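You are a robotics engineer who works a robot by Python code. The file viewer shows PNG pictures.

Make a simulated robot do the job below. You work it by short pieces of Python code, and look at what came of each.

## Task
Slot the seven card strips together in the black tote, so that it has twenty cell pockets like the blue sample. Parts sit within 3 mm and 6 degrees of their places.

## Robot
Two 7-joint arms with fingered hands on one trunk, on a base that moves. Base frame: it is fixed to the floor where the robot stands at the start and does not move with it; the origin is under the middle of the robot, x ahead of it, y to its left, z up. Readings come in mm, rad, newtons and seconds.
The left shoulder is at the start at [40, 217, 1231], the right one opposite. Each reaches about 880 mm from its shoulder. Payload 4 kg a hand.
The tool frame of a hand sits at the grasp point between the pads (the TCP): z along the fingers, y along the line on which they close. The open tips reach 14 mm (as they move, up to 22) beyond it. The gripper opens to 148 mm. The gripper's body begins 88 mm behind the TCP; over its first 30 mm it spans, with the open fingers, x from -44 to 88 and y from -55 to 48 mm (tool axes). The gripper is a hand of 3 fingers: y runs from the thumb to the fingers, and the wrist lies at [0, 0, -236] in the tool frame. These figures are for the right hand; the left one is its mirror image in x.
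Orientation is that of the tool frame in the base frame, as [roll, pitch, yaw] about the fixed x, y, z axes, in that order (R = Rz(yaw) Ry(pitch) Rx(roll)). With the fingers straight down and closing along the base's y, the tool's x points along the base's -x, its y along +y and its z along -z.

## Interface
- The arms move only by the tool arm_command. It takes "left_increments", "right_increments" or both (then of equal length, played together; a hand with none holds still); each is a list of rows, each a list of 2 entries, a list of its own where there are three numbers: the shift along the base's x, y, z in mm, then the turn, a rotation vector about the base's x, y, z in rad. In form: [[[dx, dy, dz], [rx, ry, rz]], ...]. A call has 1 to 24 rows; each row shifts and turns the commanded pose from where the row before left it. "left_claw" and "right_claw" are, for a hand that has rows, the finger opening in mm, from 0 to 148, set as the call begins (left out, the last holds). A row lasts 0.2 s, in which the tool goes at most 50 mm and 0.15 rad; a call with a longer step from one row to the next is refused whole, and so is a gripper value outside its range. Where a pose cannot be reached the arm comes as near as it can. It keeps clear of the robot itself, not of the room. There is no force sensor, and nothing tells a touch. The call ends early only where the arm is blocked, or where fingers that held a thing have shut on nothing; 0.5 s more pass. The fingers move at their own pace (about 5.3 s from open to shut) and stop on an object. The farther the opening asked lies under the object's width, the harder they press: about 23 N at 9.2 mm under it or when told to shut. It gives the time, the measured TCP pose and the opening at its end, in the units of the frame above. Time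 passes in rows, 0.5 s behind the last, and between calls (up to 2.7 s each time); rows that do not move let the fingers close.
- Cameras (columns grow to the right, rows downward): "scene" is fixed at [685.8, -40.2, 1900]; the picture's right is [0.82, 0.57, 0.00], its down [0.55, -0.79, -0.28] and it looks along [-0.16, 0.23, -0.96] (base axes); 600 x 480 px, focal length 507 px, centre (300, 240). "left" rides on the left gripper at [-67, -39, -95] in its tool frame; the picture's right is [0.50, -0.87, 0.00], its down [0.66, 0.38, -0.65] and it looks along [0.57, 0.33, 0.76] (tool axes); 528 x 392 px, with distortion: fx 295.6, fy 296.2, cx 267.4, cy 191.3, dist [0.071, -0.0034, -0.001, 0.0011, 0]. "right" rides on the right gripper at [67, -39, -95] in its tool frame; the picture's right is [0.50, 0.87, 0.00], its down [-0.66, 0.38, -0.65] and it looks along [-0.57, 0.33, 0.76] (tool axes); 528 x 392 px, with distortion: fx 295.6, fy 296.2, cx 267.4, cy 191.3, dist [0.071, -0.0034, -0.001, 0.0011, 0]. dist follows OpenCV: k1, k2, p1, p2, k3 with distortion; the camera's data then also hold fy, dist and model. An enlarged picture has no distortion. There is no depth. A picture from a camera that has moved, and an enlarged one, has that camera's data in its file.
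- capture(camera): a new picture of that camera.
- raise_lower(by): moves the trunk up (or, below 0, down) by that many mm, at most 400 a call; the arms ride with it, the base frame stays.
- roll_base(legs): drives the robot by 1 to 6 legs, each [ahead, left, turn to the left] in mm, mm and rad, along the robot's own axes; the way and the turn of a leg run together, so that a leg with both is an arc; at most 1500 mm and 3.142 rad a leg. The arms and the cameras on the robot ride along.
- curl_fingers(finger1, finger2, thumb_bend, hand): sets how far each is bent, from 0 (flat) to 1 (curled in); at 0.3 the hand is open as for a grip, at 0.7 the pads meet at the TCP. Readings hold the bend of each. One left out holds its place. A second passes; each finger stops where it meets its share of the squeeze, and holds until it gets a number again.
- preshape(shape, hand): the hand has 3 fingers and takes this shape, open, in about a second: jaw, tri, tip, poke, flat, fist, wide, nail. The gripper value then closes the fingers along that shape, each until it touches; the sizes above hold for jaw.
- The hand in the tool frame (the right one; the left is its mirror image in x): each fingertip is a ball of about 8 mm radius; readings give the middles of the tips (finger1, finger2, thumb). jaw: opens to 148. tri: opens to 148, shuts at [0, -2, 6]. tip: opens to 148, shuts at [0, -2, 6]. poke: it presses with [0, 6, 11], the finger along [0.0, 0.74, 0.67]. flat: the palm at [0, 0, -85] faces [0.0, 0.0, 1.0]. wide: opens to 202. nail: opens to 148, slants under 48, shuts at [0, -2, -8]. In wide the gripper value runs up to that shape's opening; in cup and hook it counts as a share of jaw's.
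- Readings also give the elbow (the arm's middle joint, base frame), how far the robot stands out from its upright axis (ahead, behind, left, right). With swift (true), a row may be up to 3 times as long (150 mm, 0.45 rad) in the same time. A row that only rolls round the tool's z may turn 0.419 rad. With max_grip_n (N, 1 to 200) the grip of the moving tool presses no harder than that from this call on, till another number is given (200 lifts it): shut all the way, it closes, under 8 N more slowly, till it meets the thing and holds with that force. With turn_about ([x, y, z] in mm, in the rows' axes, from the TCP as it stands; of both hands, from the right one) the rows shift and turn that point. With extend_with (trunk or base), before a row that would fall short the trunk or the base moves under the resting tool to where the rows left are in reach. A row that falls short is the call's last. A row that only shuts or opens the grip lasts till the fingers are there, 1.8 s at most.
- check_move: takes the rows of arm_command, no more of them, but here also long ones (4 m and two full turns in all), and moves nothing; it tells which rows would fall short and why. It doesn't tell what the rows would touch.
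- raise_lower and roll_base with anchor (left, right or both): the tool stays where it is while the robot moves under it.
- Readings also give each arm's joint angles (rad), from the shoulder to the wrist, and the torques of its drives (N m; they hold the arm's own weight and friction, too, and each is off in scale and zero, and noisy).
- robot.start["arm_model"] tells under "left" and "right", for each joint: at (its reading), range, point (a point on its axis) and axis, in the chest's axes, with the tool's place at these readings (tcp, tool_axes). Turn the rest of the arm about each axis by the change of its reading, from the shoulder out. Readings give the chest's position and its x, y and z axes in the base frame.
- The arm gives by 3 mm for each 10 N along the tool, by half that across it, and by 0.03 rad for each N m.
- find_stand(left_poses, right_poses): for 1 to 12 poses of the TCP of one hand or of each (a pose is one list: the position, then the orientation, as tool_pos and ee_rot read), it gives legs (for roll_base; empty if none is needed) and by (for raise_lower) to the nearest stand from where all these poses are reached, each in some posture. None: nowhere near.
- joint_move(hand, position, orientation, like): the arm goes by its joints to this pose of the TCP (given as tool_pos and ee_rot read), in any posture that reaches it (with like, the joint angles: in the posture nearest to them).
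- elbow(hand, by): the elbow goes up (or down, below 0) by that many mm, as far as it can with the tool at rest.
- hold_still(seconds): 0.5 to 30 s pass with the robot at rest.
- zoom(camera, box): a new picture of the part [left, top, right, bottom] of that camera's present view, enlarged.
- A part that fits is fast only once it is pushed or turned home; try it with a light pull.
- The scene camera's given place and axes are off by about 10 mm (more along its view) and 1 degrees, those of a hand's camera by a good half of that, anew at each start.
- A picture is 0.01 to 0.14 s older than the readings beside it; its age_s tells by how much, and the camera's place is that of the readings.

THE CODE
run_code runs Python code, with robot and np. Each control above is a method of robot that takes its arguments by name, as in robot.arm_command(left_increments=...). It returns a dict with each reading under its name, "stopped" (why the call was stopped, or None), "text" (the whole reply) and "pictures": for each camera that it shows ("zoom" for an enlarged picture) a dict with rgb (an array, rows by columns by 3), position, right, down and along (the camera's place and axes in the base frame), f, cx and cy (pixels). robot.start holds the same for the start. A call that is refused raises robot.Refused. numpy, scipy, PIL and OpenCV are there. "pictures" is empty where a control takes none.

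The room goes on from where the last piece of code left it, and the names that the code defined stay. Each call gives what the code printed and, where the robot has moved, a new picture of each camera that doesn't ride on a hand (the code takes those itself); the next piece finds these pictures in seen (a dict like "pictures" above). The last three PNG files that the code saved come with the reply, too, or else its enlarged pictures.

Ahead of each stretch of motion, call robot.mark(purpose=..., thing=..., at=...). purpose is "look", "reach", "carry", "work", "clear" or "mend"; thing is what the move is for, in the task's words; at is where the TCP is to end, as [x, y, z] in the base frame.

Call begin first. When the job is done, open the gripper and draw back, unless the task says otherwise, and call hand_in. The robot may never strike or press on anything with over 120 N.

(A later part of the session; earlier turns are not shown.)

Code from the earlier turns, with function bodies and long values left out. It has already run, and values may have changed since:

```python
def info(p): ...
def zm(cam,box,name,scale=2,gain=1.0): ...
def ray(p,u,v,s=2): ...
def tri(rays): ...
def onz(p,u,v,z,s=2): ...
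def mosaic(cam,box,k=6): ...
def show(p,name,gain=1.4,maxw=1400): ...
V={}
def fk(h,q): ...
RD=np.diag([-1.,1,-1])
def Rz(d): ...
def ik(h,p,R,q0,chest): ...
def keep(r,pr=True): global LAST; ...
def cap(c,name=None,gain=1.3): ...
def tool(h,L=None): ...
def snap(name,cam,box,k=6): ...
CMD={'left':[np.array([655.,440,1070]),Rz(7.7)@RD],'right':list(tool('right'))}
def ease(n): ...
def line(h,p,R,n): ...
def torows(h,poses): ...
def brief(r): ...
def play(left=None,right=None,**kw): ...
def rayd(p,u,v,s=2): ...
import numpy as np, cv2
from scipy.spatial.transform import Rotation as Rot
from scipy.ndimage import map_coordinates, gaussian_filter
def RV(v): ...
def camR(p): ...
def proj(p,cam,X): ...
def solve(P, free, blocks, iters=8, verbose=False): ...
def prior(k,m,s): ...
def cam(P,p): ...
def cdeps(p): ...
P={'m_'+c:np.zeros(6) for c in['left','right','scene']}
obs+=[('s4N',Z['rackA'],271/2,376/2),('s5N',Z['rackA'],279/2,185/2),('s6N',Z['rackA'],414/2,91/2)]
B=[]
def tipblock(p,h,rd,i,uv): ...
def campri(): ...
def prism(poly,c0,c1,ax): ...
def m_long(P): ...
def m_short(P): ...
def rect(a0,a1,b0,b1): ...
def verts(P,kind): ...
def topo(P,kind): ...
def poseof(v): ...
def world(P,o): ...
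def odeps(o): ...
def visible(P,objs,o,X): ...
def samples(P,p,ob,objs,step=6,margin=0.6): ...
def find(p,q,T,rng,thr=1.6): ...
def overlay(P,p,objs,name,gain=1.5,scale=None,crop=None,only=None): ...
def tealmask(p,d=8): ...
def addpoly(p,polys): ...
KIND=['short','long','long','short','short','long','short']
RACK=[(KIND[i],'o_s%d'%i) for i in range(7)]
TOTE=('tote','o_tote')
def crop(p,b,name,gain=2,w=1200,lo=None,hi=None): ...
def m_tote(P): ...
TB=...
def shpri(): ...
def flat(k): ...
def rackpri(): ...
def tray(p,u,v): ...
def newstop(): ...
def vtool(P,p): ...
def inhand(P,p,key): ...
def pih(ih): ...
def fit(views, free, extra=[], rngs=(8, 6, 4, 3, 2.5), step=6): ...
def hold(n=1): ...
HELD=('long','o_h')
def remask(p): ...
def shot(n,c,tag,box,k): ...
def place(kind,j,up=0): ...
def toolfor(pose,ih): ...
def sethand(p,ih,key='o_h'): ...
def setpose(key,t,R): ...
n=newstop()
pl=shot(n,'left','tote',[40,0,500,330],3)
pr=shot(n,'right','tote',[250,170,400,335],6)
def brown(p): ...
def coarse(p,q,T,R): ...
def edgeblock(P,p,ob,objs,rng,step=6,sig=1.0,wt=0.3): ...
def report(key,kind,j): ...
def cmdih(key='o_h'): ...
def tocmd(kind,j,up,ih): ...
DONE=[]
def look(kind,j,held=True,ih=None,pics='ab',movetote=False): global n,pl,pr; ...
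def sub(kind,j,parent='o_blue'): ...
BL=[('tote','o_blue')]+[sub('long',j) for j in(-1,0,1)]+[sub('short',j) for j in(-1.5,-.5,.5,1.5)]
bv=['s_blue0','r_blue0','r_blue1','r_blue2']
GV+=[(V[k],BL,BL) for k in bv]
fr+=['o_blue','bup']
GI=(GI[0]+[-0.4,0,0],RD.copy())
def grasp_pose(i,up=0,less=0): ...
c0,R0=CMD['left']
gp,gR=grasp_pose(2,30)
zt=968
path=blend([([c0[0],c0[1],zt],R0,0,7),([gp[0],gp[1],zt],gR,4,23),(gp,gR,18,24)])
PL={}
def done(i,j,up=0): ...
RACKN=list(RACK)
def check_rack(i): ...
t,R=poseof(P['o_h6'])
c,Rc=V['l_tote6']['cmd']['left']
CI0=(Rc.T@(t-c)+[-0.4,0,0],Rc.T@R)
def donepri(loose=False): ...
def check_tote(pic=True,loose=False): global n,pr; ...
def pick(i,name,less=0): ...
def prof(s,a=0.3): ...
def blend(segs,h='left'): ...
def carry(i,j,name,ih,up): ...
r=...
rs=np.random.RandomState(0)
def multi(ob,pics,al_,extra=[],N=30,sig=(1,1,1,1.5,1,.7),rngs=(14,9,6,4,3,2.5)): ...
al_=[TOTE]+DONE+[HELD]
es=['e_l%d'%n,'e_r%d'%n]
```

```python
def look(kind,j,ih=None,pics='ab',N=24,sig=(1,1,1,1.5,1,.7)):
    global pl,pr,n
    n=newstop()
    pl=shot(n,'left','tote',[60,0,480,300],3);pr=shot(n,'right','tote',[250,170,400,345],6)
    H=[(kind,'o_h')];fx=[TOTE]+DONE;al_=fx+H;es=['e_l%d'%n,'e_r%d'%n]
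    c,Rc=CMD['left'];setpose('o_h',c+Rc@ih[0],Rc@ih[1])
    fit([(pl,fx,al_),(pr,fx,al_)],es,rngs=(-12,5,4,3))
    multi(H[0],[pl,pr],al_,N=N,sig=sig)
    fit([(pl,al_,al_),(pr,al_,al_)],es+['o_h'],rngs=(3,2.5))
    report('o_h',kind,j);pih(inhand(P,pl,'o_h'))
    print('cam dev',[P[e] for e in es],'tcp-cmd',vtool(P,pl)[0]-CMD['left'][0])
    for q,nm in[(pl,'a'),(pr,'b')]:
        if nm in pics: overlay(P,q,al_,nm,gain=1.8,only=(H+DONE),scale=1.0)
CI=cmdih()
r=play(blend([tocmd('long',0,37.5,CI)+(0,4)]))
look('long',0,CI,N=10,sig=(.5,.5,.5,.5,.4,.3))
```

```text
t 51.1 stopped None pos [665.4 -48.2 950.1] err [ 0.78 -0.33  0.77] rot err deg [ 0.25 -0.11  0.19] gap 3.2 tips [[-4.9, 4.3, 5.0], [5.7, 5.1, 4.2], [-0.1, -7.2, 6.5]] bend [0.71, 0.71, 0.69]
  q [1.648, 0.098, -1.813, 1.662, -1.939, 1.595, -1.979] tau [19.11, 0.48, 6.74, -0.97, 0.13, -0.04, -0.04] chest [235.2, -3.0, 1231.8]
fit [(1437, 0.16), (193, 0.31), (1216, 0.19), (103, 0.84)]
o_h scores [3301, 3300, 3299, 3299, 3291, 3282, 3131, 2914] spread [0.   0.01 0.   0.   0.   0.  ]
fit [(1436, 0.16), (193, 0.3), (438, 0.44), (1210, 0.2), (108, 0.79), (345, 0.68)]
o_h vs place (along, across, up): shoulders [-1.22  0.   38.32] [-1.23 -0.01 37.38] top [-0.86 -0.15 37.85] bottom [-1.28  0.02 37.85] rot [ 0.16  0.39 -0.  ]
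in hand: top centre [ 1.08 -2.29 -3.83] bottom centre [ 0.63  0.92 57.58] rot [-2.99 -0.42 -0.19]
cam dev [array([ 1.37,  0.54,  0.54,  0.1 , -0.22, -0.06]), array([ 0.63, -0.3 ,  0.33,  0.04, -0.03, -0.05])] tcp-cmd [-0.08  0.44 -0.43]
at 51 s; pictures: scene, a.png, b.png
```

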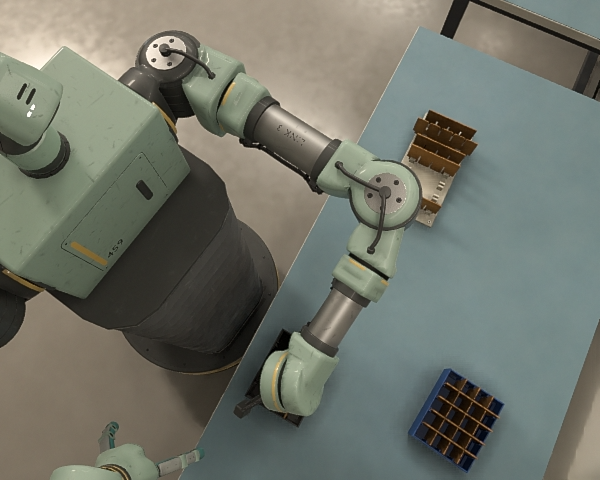

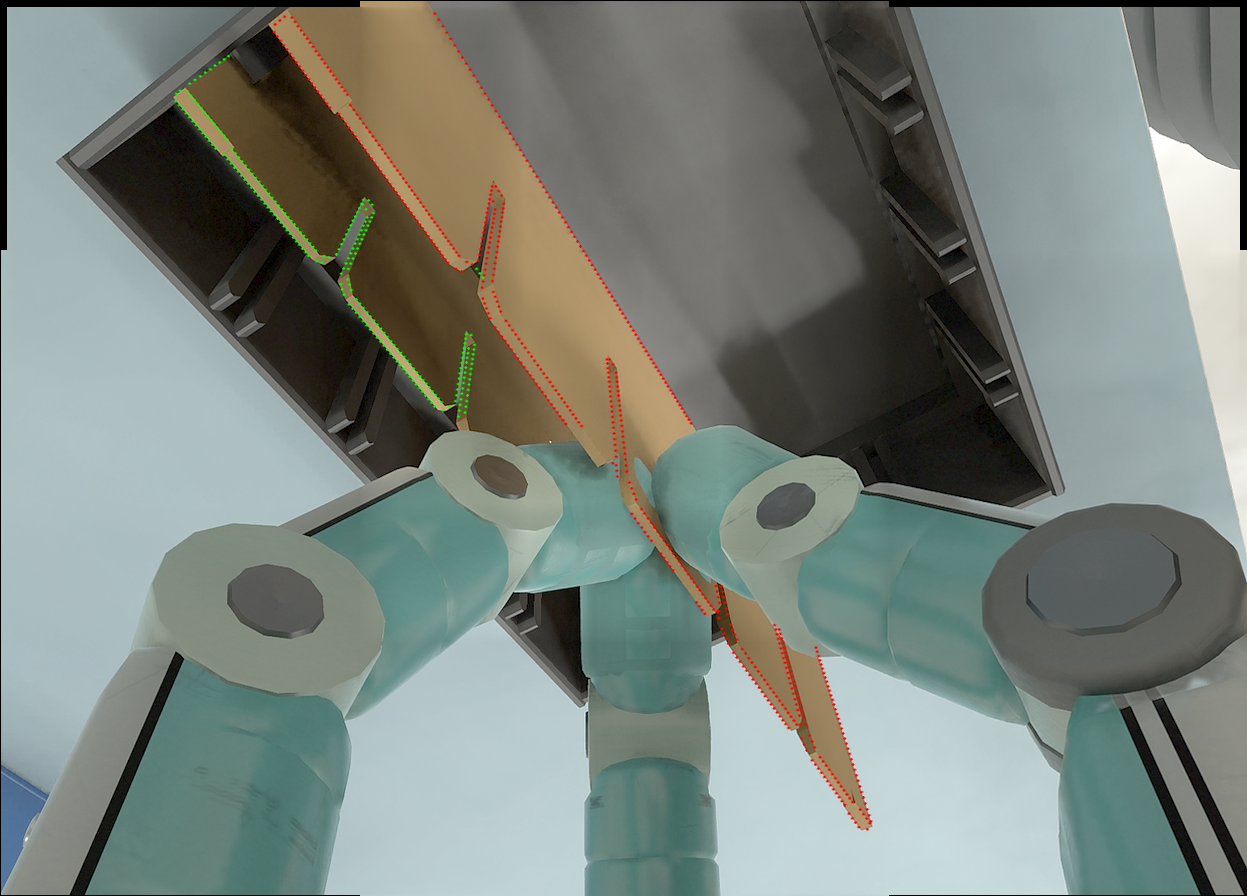

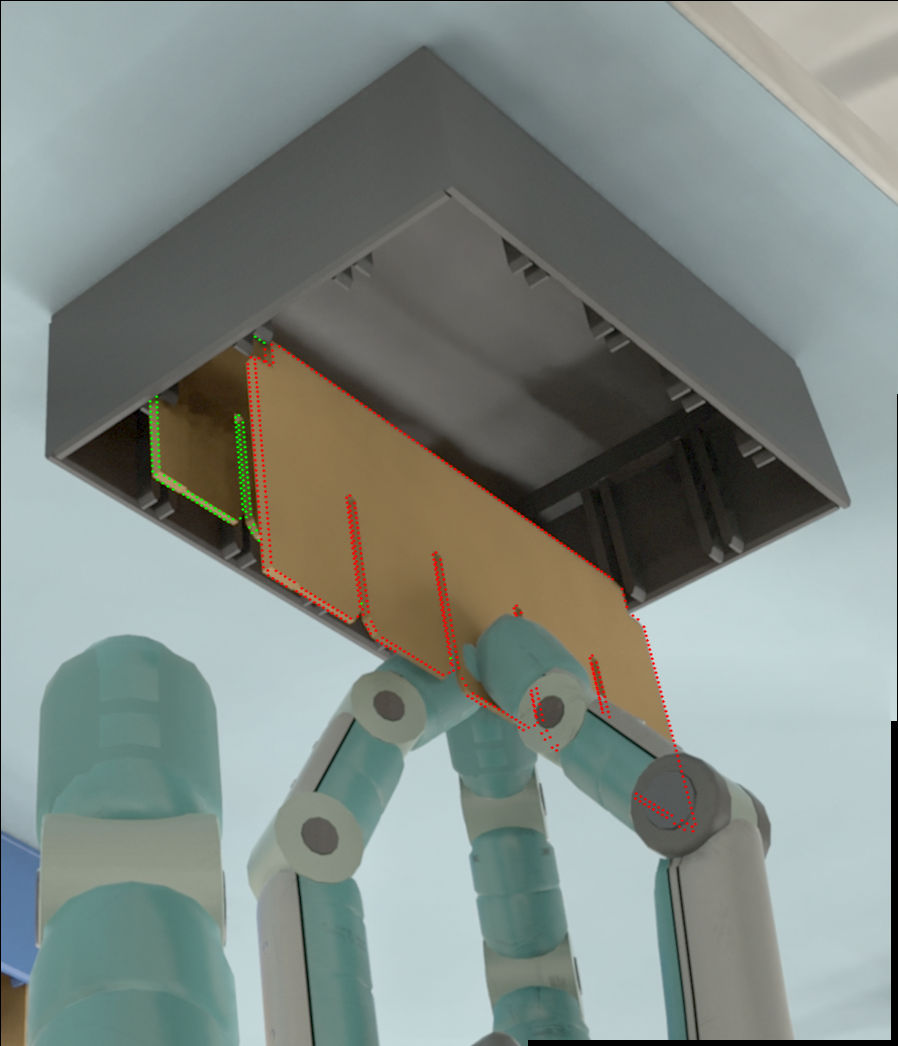

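```python
def mix(a,b,w): return a[0]*(1-w)+b[0]*w,Rot.from_rotvec(Rot.from_matrix(b[1]@a[1].T).as_rotvec()*w).as_matrix()@a[1]
CI=mix(CI,cmdih(),0.75)
r=play([tocmd('long',0,u,CI) for u in (36.5,35,33.5,32,30,27,24)])
look('long',0,CI,N=10,sig=(.5,.5,.5,.5,.4,.3))
```

```text
t 52.8 stopped None pos [665.5 -49.3 936.7] err [ 0.71 -0.78  1.13] rot err deg [0.36 0.07 0.19] gap 3.2 tips [[-4.9, 4.3, 5.0], [5.7, 5.1, 4.2], [-0.1, -7.2, 6.5]] bend [0.71, 0.71, 0.69]
  q [1.621, 0.094, -1.827, 1.648, -1.951, 1.574, -1.976] tau [18.6, -0.2, 6.15, -0.63, -0.07, -0.01, 0.1] chest [235.3, -3.0, 1231.8]
fit [(1530, 0.21), (259, 0.28), (1142, 0.2), (152, 0.7)]
o_h scores [3166, 3166, 3166, 3166, 3165, 3165, 3160, 3159] spread [0. 0. 0. 0. 0. 0.]
fit [(1528, 0.21), (202, 0.3), (442, 0.37), (1136, 0.21), (148, 0.72), (312, 0.54)]
o_h vs place (along, across, up): shoulders [-0.73  0.27 23.78] [-0.74  0.36 23.1 ] top [-0.47  0.69 23.44] bottom [-0.77  0.26 23.44] rot [-0.4   0.28  0.04]
in hand: top centre [ 1.29 -2.17 -3.67] bottom centre [ 0.98  0.84 57.76] rot [-2.81 -0.29 -0.2 ]
cam dev [array([-0.73,  0.14,  0.49, -0.  ,  0.08, -0.14]), array([ 0.55, -0.22,  0.38,  0.04, -0.03, -0.05])] tcp-cmd [ 0.51  0.55 -0.92]
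at 53 s; pictures: scene, a.png, b.png
```

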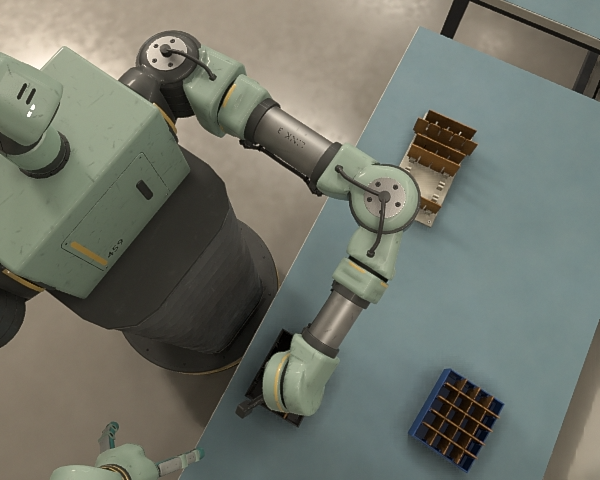

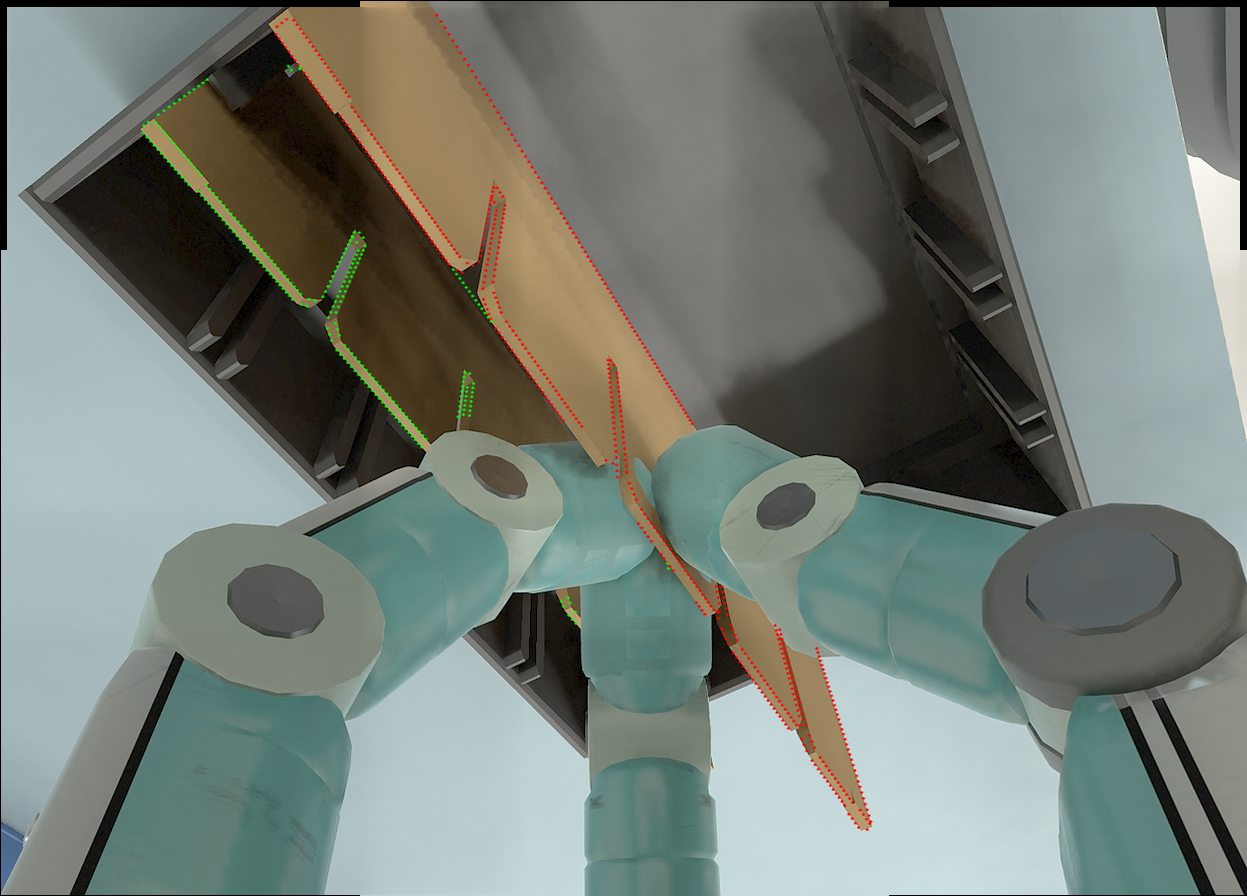

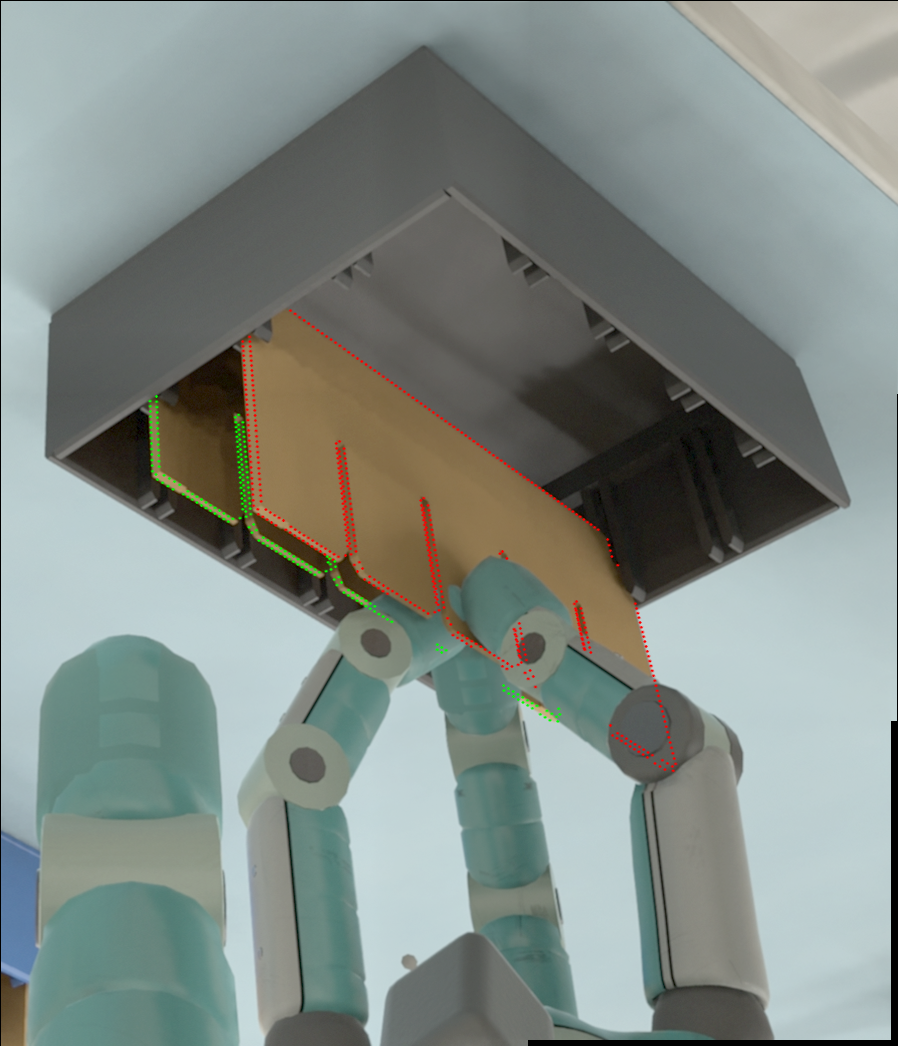

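```python
CI=mix(CI,cmdih(),0.7)
r=play([tocmd('long',0,u,CI) for u in (21,17,12,7,3.5,1.2,0)])
look('long',0,CI,N=8,sig=(.5,.5,.5,.5,.4,.3),pics='b')
```

```text
t 54.7 stopped None pos [663.4 -48.9 911.8] err [-0.96  0.   -0.18] rot err deg [ 0.21  0.05 -0.24] gap 3.2 tips [[-4.9, 4.3, 5.0], [5.7, 5.1, 4.2], [-0.1, -7.2, 6.5]] bend [0.71, 0.71, 0.69]
  q [1.581, 0.091, -1.85, 1.642, -1.983, 1.536, -1.962] tau [18.49, -0.67, 5.98, -0.31, 0.14, 0.04, 0.05] chest [235.3, -3.0, 1231.8]
fit [(1552, 0.26), (257, 0.39), (1158, 0.22), (209, 0.69)]
o_h scores [2813, 2813, 2813, 2812, 2812, 2812, 1911, 1862] spread [0.   0.   0.   0.   0.01 0.  ]
fit [(1519, 0.25), (256, 0.42), (431, 0.33), (1152, 0.21), (211, 0.69), (237, 0.47)]
o_h vs place (along, across, up): shoulders [-0.37 -0.4   0.99] [-0.38  0.01  0.05] top [-0.01 -0.7   0.52] bottom [-0.43 -0.12  0.52] rot [0.55 0.39 0.17]
in hand: top centre [ 1.11 -2.4  -4.09] bottom centre [ 1.37  1.35 57.29] rot [-3.5   0.22 -0.83]
cam dev [array([ 0.13, -0.02, -1.1 , -0.03,  0.02,  0.05]), array([ 0.65, -0.31,  0.38,  0.05, -0.02, -0.03])] tcp-cmd [-0.21  0.48 -0.66]
at 55 s; pictures: scene, b.png
```

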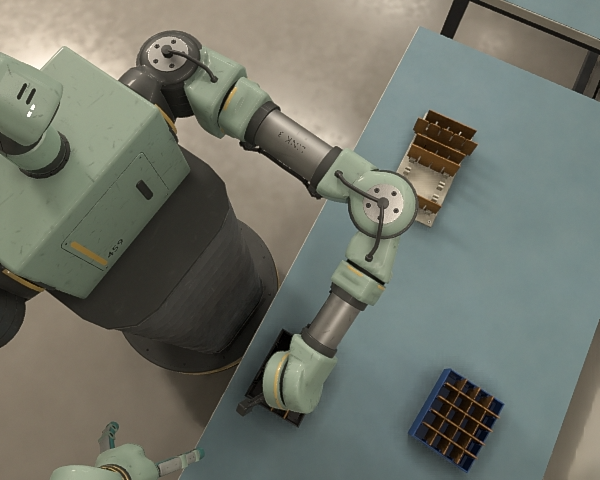

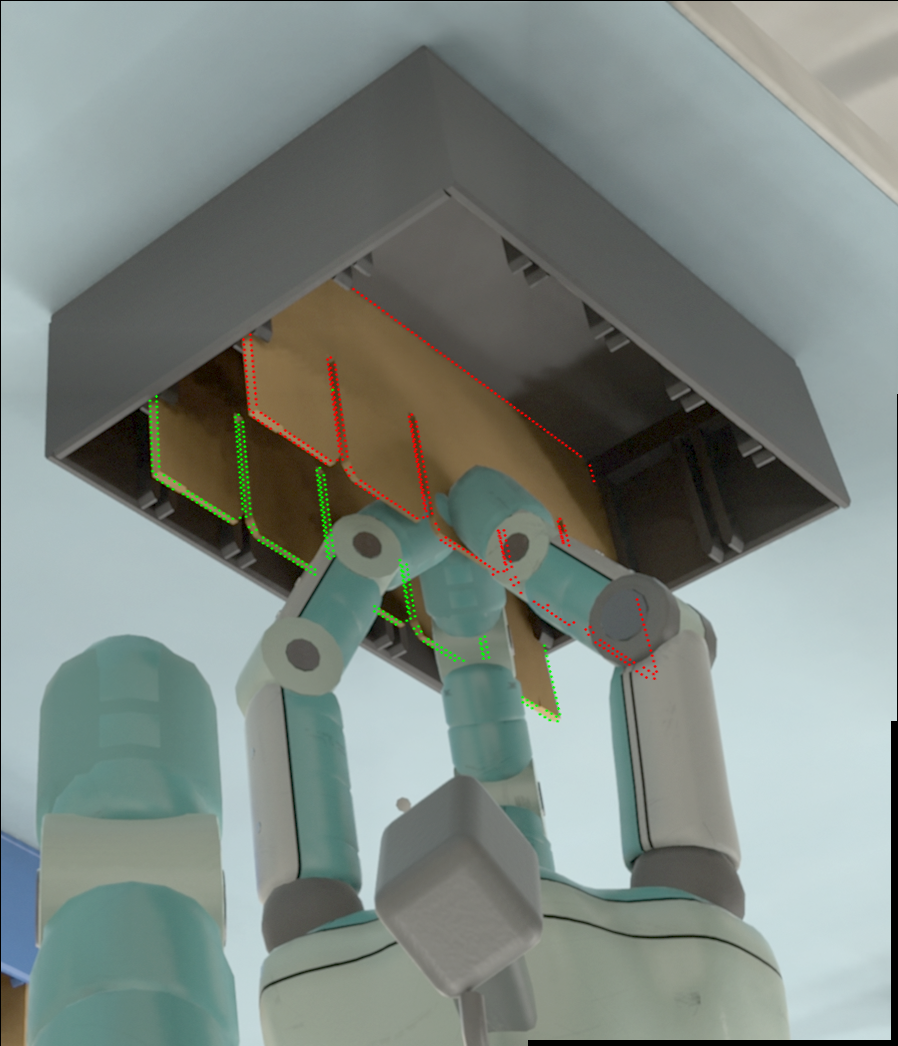

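```python
def leave(name,i,nname,op=16,zt=968):
    c0,R0=CMD['left']
    robot.mark(purpose='clear',thing=name,at=[c0[0],c0[1],zt])
    play(hold(1),left_claw=op)
    goto_rack(i,nname,zt)
def goto_rack(i,nname,zt=968,**kw):
    c0,R0=CMD['left'];gp,gR=grasp_pose(i,30)
    robot.mark(purpose='reach',thing=nname+' in the rack',at=grasp_pose(i)[0].tolist())
    play(blend([([c0[0],c0[1],zt],R0,0,7),([gp[0],gp[1],zt],gR,4,23),(gp,gR,18,24)]),**kw)
def check_tote(pic=True,loose=False,N=8):
    global pr,n
    n=newstop();pr=shot(n,'right','tote',[250,170,400,320],6);ps=shot(n,'scene','tote',[240,322,340,434],6)
    al_=[TOTE]+DONE;z=P['o_tote'][2];tp=[flat('o_tote'),(['o_tote'],lambda P:(P['o_tote'][2:3]-z)/.01,None)]
    fit([(ps,[TOTE],al_)],['o_tote'],tp,rngs=(-10,4,3))
    for kind,k in DONE: setpose(k,*place(kind,PL[k],.35))
    fit([(pr,[TOTE],al_)],['e_r%d'%n],rngs=(-10,4,3))
    print('tote',P['o_tote'])
    for o in DONE:
        multi(o,[pr,ps],al_,donepri(loose),N=N,sig=(.3,.5,.5 if loose else 0,1,0,.2),rngs=(8,6,5,4,3,2.5));report(o[1],o[0],PL[o[1]])
    if pic: overlay(P,pr,al_,'b',gain=1.8,only=DONE,scale=1.2);overlay(P,ps,al_,'c',gain=1.8,only=[],scale=1.3)
leave('second long card strip',5,'third long card strip',op=16.5)
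done(2,0);check_tote(loose=True);check_rack(5)
```

```text
t 55.8 stopped None pos [663.5 -49.3 911.6] err [-0.86 -0.4  -0.38] rot err deg [ 0.21  0.05 -0.24] gap 15.6 tips [[-12.3, 7.4, 6.4], [14.6, 9.4, 6.2], [0.0, -15.9, 6.2]] bend [0.66, 0.66, 0.66]
  q [1.58, 0.091, -1.85, 1.641, -1.983, 1.536, -1.963] tau [18.67, -0.86, 6.26, -1.14, 0.05, -0.03, 0.01] chest [235.2, -3.0, 1231.8]
t 61.7 stopped None pos [645.9 562.8 949. ] err [ 0.22 -1.06  1.51] rot err deg [-0.02  0.35 -0.03] gap 16.4 tips [[-12.3, 7.4, 6.4], [14.6, 9.4, 6.2], [0.0, -15.9, 6.2]] bend [0.66, 0.66, 0.66]
  q [1.702, 1.384, -1.881, 1.497, -2.004, 1.662, -1.829] tau [10.47, -2.68, 6.6, -0.24, 0.0, 0.09, 0.03] chest [233.3, 0.8, 1230.6]
fit [(1707, 0.14)]
fit [(1303, 0.21)]
tote [662.11 -47.63 851.21  -0.     0.     5.75]
d_1 scores [2769, 2769, 2769, 2769, 2769, 2769, 2769, 2769] spread [0. 0. 0. 0. 0. 0.]
d_1 vs place (along, across, up): shoulders [ 0.21 -0.04  0.24] [0.21 0.04 0.35] top [ 0.17 -0.18  0.29] bottom [0.21 0.03 0.29] rot [ 0.19 -0.04  0.03]
d_2 scores [2719, 2718, 2718, 2718, 2718, 2718, 2470, 1679] spread [0. 0. 0. 0. 0. 0.]
d_2 vs place (along, across, up): shoulders [-0.07  0.33  0.31] [-0.07  0.5   0.24] top [-0.05 -1.    0.26] bottom [-0.08  0.63  0.28] rot [1.52 0.03 0.07]
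fit [(169, 0.34), (200, 0.26), (280, 0.47), (160, 0.28)]
fit [(280, 0.31), (196, 0.19)]
strip change [-0.11  0.07  0.    0.09 -0.   -0.02] tcp-cmd [ 0.98  0.45 -0.91] ref [ 0.53  0.99 -0.89]
in hand: top centre [ 1.3  -2.67 26.59] bottom centre [ 0.87 -2.77 88.09] rot [ 0.09 -0.4   0.04]
at 62 s; pictures: scene, b.png, c.png, a.png
```

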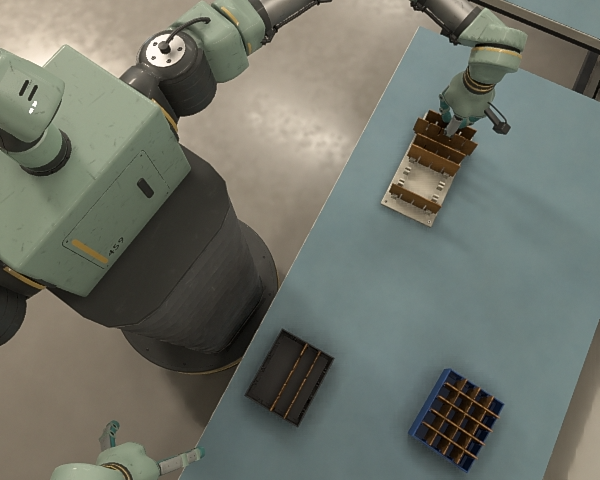

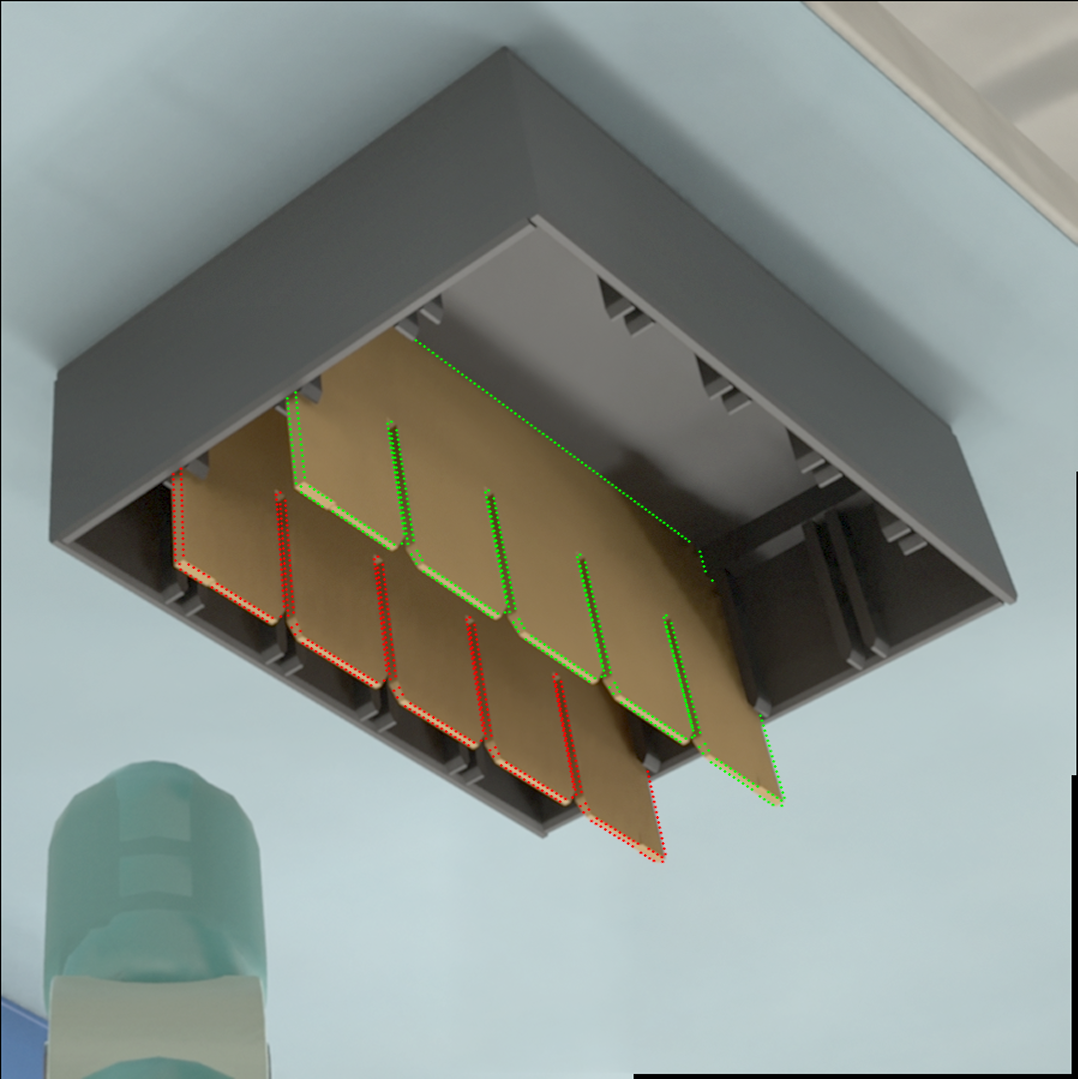

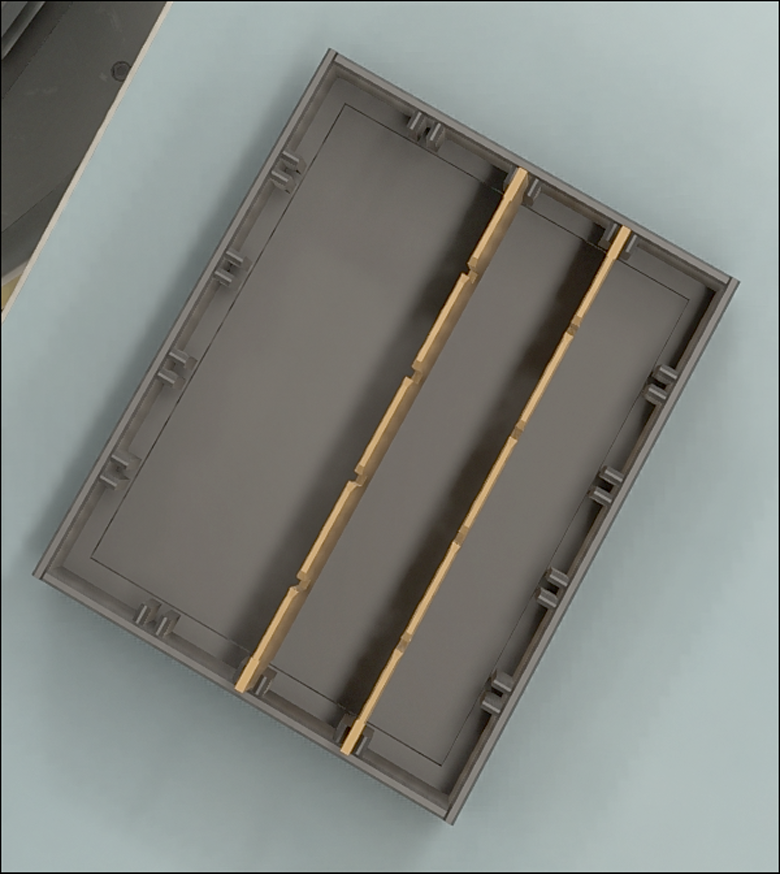

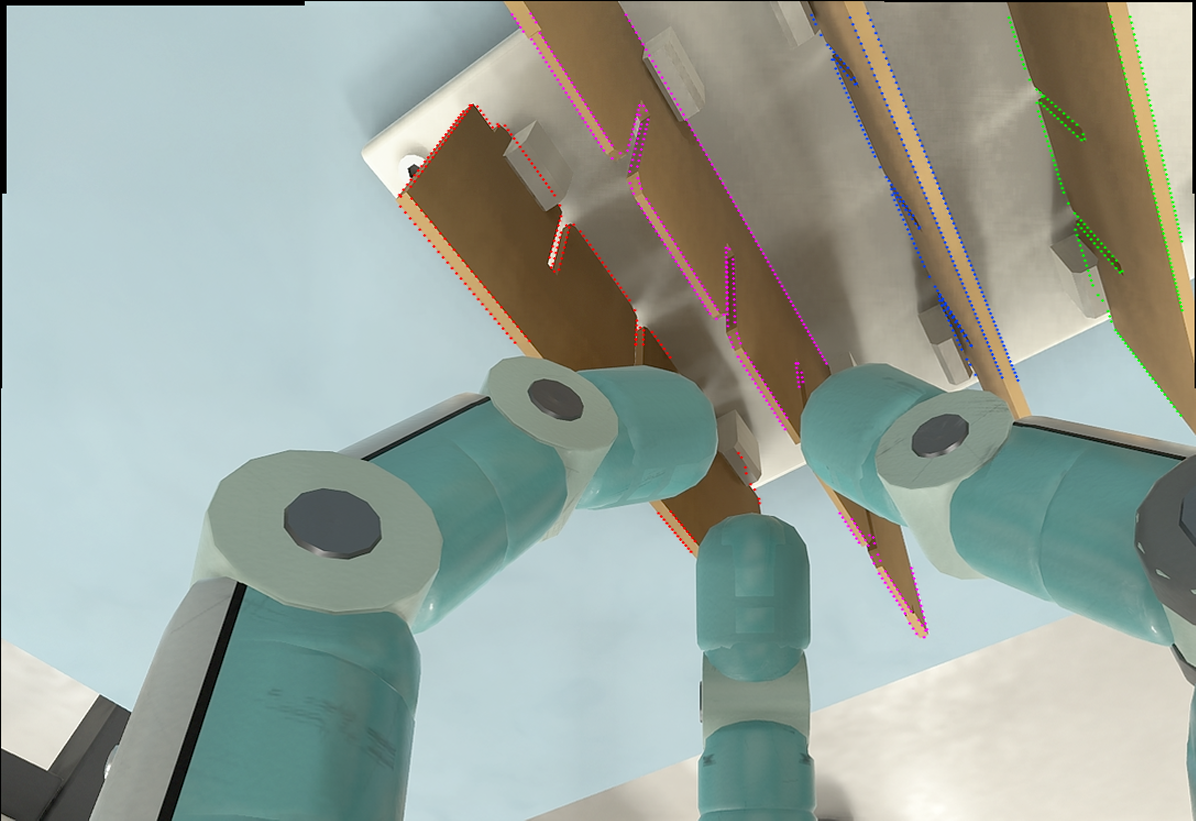

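```python
def pick(i,name,less=0,tgt=(0.9,-3.2)):
    t,R=inhand(P,V['l_rack%d'%n],'o_s%d'%i);top=t+R@[0,0,61.5]
    gp,gR=grasp_pose(i,0,less);gp=gp+gR@np.r_[0.8*(top[:2]-tgt),0]
    robot.mark(purpose='reach',thing=name+' in the rack',at=gp.tolist())
    play(blend([(gp,gR,0,6)]))
    return play(hold(1),left_claw=0,max_grip_n=12)
r=pick(5,'third long card strip',less=0.7)
CI=(CI0[0]+[0,0,.7],CI0[1])
if r['stopped'] is None and r['left_finger_gap']>1:
    r=carry(5,-1,'third long card strip',CI,46)
    look('long',-1,CI)
```

```text
t 63.4 stopped None pos [645.3 563.8 917.8] err [-0.03  0.46 -0.4 ] rot err deg [-0.11  0.34  0.11] gap 16.4 tips [[-12.3, 7.4, 6.4], [14.6, 9.4, 6.2], [0.0, -15.9, 6.2]] bend [0.66, 0.66, 0.66]
  q [1.621, 1.37, -1.885, 1.48, -1.963, 1.555, -1.792] tau [10.38, -0.79, 6.05, -0.47, -0.06, -0.11, 0.04] chest [233.3, 0.8, 1230.6]
t 64.9 stopped None pos [645.3 563.6 917.7] err [-0.03  0.26 -0.5 ] rot err deg [-0.11  0.34  0.11] gap 0.7 tips [[-6.2, 4.5, 5.4], [5.8, 5.4, 5.2], [0.2, -7.9, 6.5]] bend [0.7, 0.7, 0.7]
  q [1.621, 1.372, -1.885, 1.48, -1.962, 1.555, -1.792] tau [10.69, -0.85, 6.07, -1.05, -0.07, -0.01, 0.02] chest [233.3, 0.7, 1230.6]
at 65 s; pictures: scene
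```

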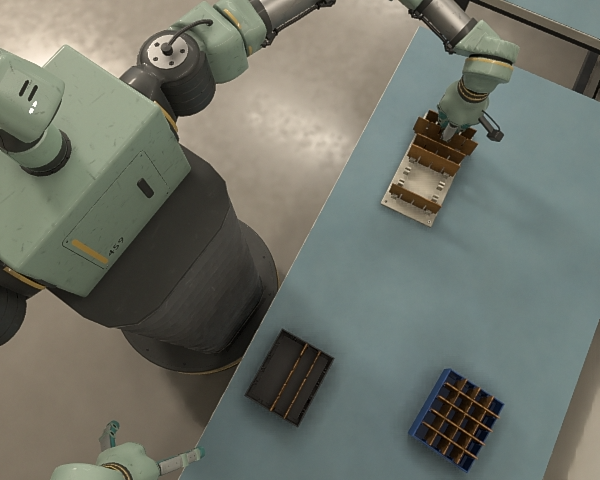

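```python
n=newstop();p=shot(n,'left','rack',[60,0,440,300],3);ps=shot(n,'scene','rack',[400,90,500,170],6)
P['o_h']=P['o_s5'].copy();rest=[o for o in RACKN if o[1]!='o_s5']
fit([(p,rest,rest+[HELD])],['e_l%d'%n],rngs=(-10,5,4,3))
multi(HELD,[p,ps],rest+[HELD],N=10)
print(P['o_h'],P['o_s5']);pih(inhand(P,p,'o_h'))
overlay(P,p,rest+[HELD],'a',scale=1.1);zm('left',[230,135,330,225],'c',gain=1.5);
```

```text
fit [(112, 0.34), (283, 0.3), (232, 0.17)]
o_h scores [2093, 2093, 2092, 2074, 1949, 1913, 1746, 1550] spread [0.02 0.   0.05 0.01 0.06 0.02]
[645.62 559.23 857.16  -2.23   0.44   7.78] [645.9  559.02 858.61  -1.64  -0.01   7.77]
in hand: top centre [ 0.69 -2.52 -2.04] bottom centre [ 0.75 -3.44 59.45] rot [0.85 0.06 0.12]
at 65 s; pictures: a.png, c.png
```

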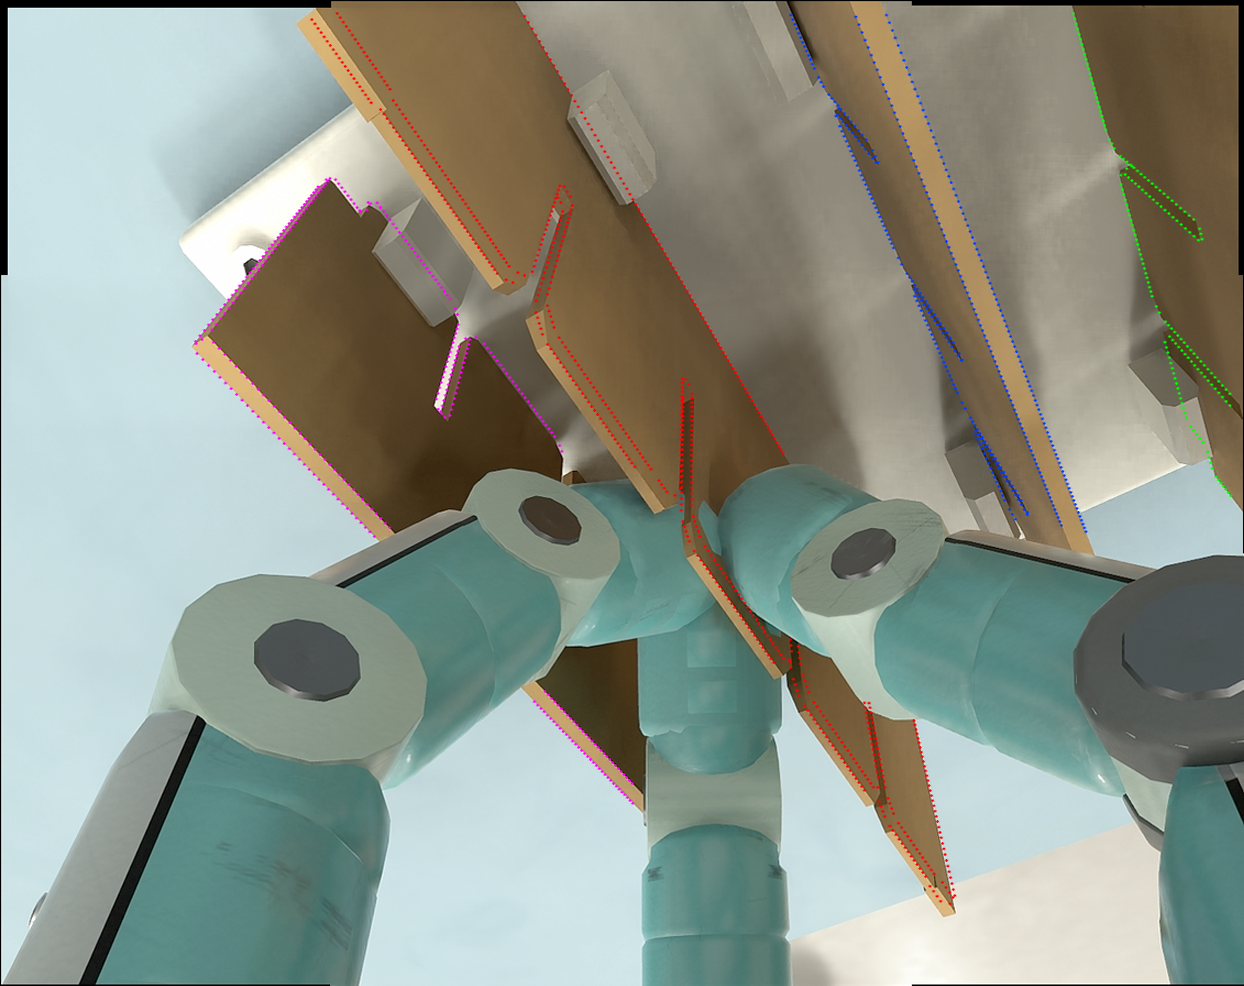

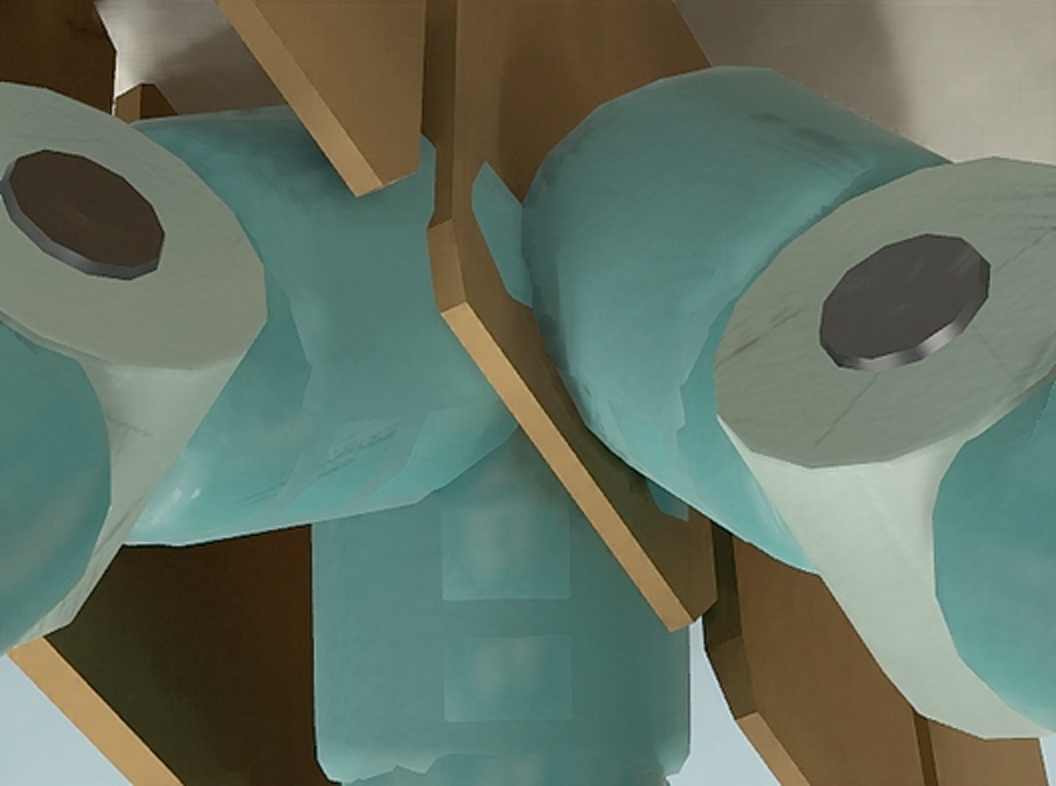

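```python
CI=(CI0[0]+[0,1,.7],CI0[1])
r=carry(5,-1,'third long card strip',CI,46)
look('long',-1,CI,N=30)
```

```text
t 70.9 stopped None pos [637.7 -51.8 957.6] err [ 0.4  -0.42 -0.58] rot err deg [-0.13  0.12  0.27] gap 0.3 tips [[-6.2, 4.5, 5.4], [5.8, 5.4, 5.2], [0.2, -7.9, 6.5]] bend [0.7, 0.7, 0.7]
  q [1.651, 0.108, -1.785, 1.791, -1.995, 1.6, -1.841] tau [18.08, 0.73, 6.13, -0.42, -0.06, -0.04, 0.09] chest [234.8, -1.9, 1231.8]
fit [(1131, 0.3), (308, 0.52), (171, 0.24), (1101, 0.19), (247, 0.52), (97, 0.79)]
o_h scores [3288, 3281, 3281, 3281, 3281, 3281, 3281, 3280] spread [0.01 0.11 0.02 0.   0.01 0.  ]
fit [(1134, 0.3), (305, 0.53), (167, 0.24), (462, 0.54), (1105, 0.19), (244, 0.52), (138, 0.74), (352, 0.64)]
o_h vs place (along, across, up): shoulders [ 0.63  0.56 44.85] [ 0.62  1.69 46.09] top [ 0.15  1.26 45.47] bottom [ 0.7   1.1  45.47] rot [-0.15 -0.51  0.46]
in hand: top centre [ 0.82 -2.33 -3.92] bottom centre [ 0.69 -1.06 57.57] rot [-1.18 -0.13 -0.1 ]
cam dev [array([ 0.33,  0.07, -0.47, -0.06,  0.05, -0.  ]), array([-0.3 ,  0.03,  0.34, -0.05,  0.07,  0.  ])] tcp-cmd [ 0.54  0.32 -1.67]
at 71 s; pictures: scene, a.png, b.png
```

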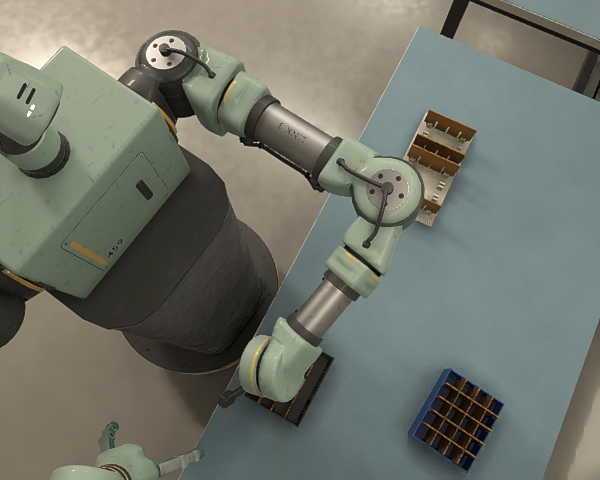

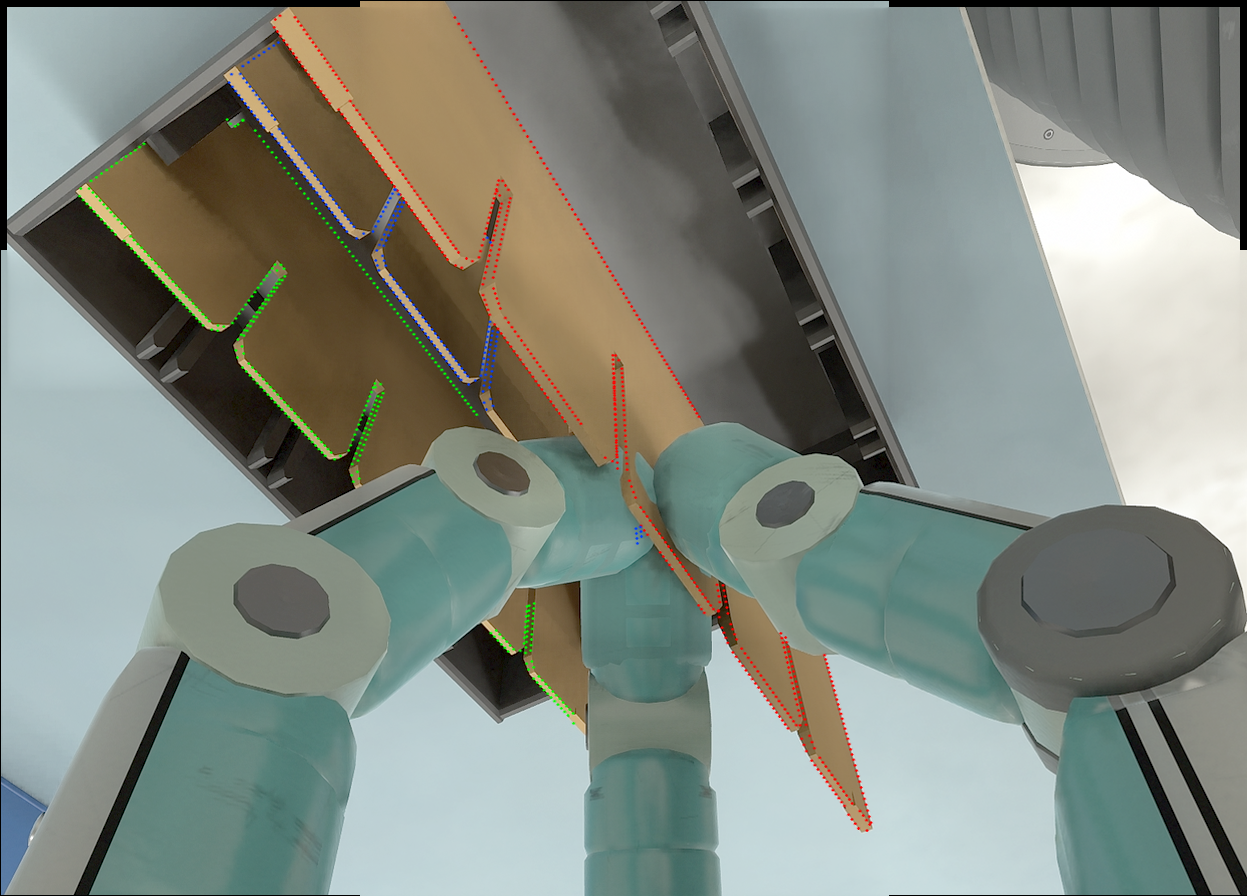

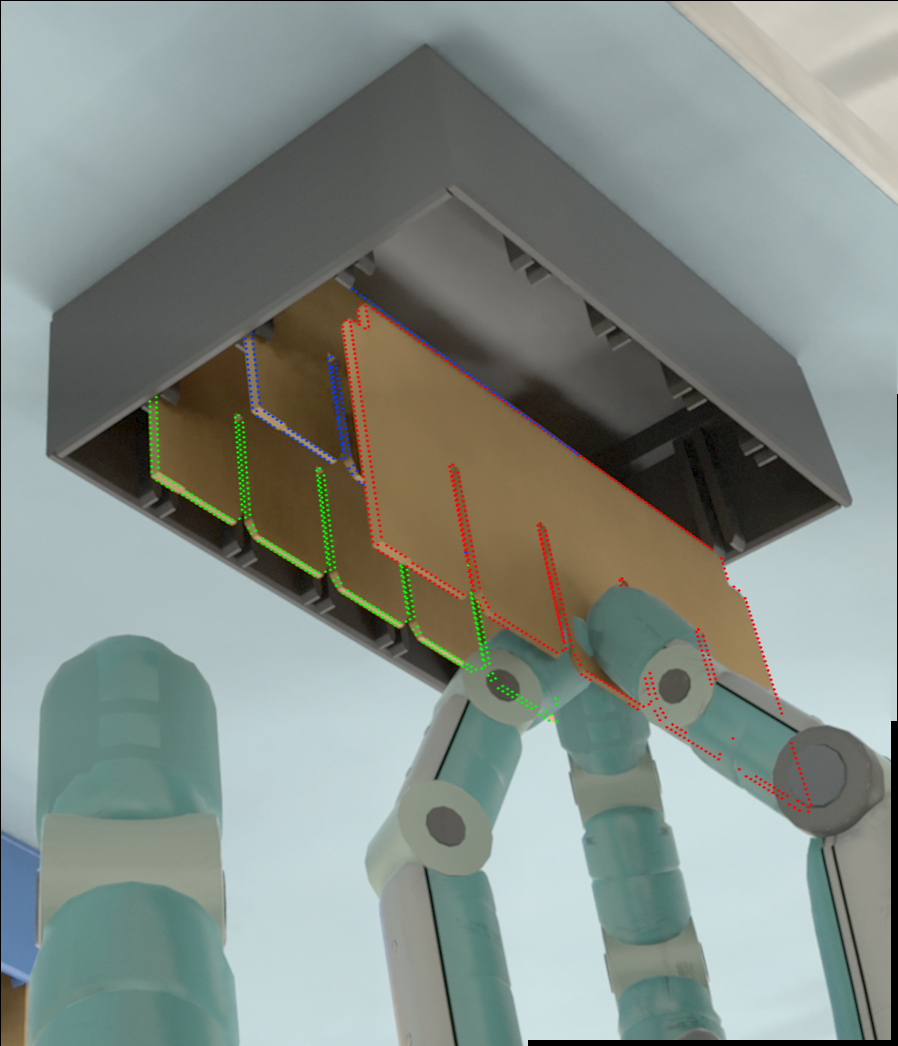

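```python
CI=mix(CI,cmdih(),0.8)
r=play([tocmd('long',-1,u,CI) for u in (43.5,40,37,35,33.5,32,30,27,24)])
look('long',-1,CI,N=10,sig=(.5,.5,.5,.5,.4,.3))
```

```text
t 73.2 stopped None pos [637.7 -51.9 936. ] err [ 1.43 -0.54 -0.6 ] rot err deg [0.09 0.09 0.07] gap 0.3 tips [[-6.2, 4.5, 5.4], [5.8, 5.4, 5.2], [0.2, -7.9, 6.5]] bend [0.7, 0.7, 0.7]
  q [1.621, 0.096, -1.819, 1.778, -2.021, 1.578, -1.834] tau [18.02, 0.46, 6.22, -0.43, 0.04, 0.06, 0.09] chest [234.7, -2.0, 1231.8]
fit [(907, 0.3), (294, 0.31), (185, 0.29), (977, 0.18), (257, 0.51), (171, 0.64)]
o_h scores [3254, 3254, 3253, 3253, 3253, 3253, 3253, 3248] spread [0. 0. 0. 0. 0. 0.]
fit [(907, 0.29), (286, 0.31), (181, 0.31), (456, 0.42), (976, 0.19), (257, 0.51), (164, 0.64), (298, 0.46)]
o_h vs place (along, across, up): shoulders [-0.83  0.27 24.05] [-0.83  0.34 24.13] top [-0.86  0.52 24.09] bottom [-0.82  0.27 24.09] rot [-0.23 -0.03  0.03]
in hand: top centre [ 1.09 -2.29 -3.92] bottom centre [ 0.69 -1.28 57.57] rot [-0.94 -0.38 -0.13]
cam dev [array([ 0.36,  0.67, -0.21, -0.09, -0.05,  0.04]), array([-0.07, -0.16,  0.35, -0.05,  0.07,  0.05])] tcp-cmd [ 0.71  0.99 -1.48]
at 73 s; pictures: scene, a.png, b.png
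```

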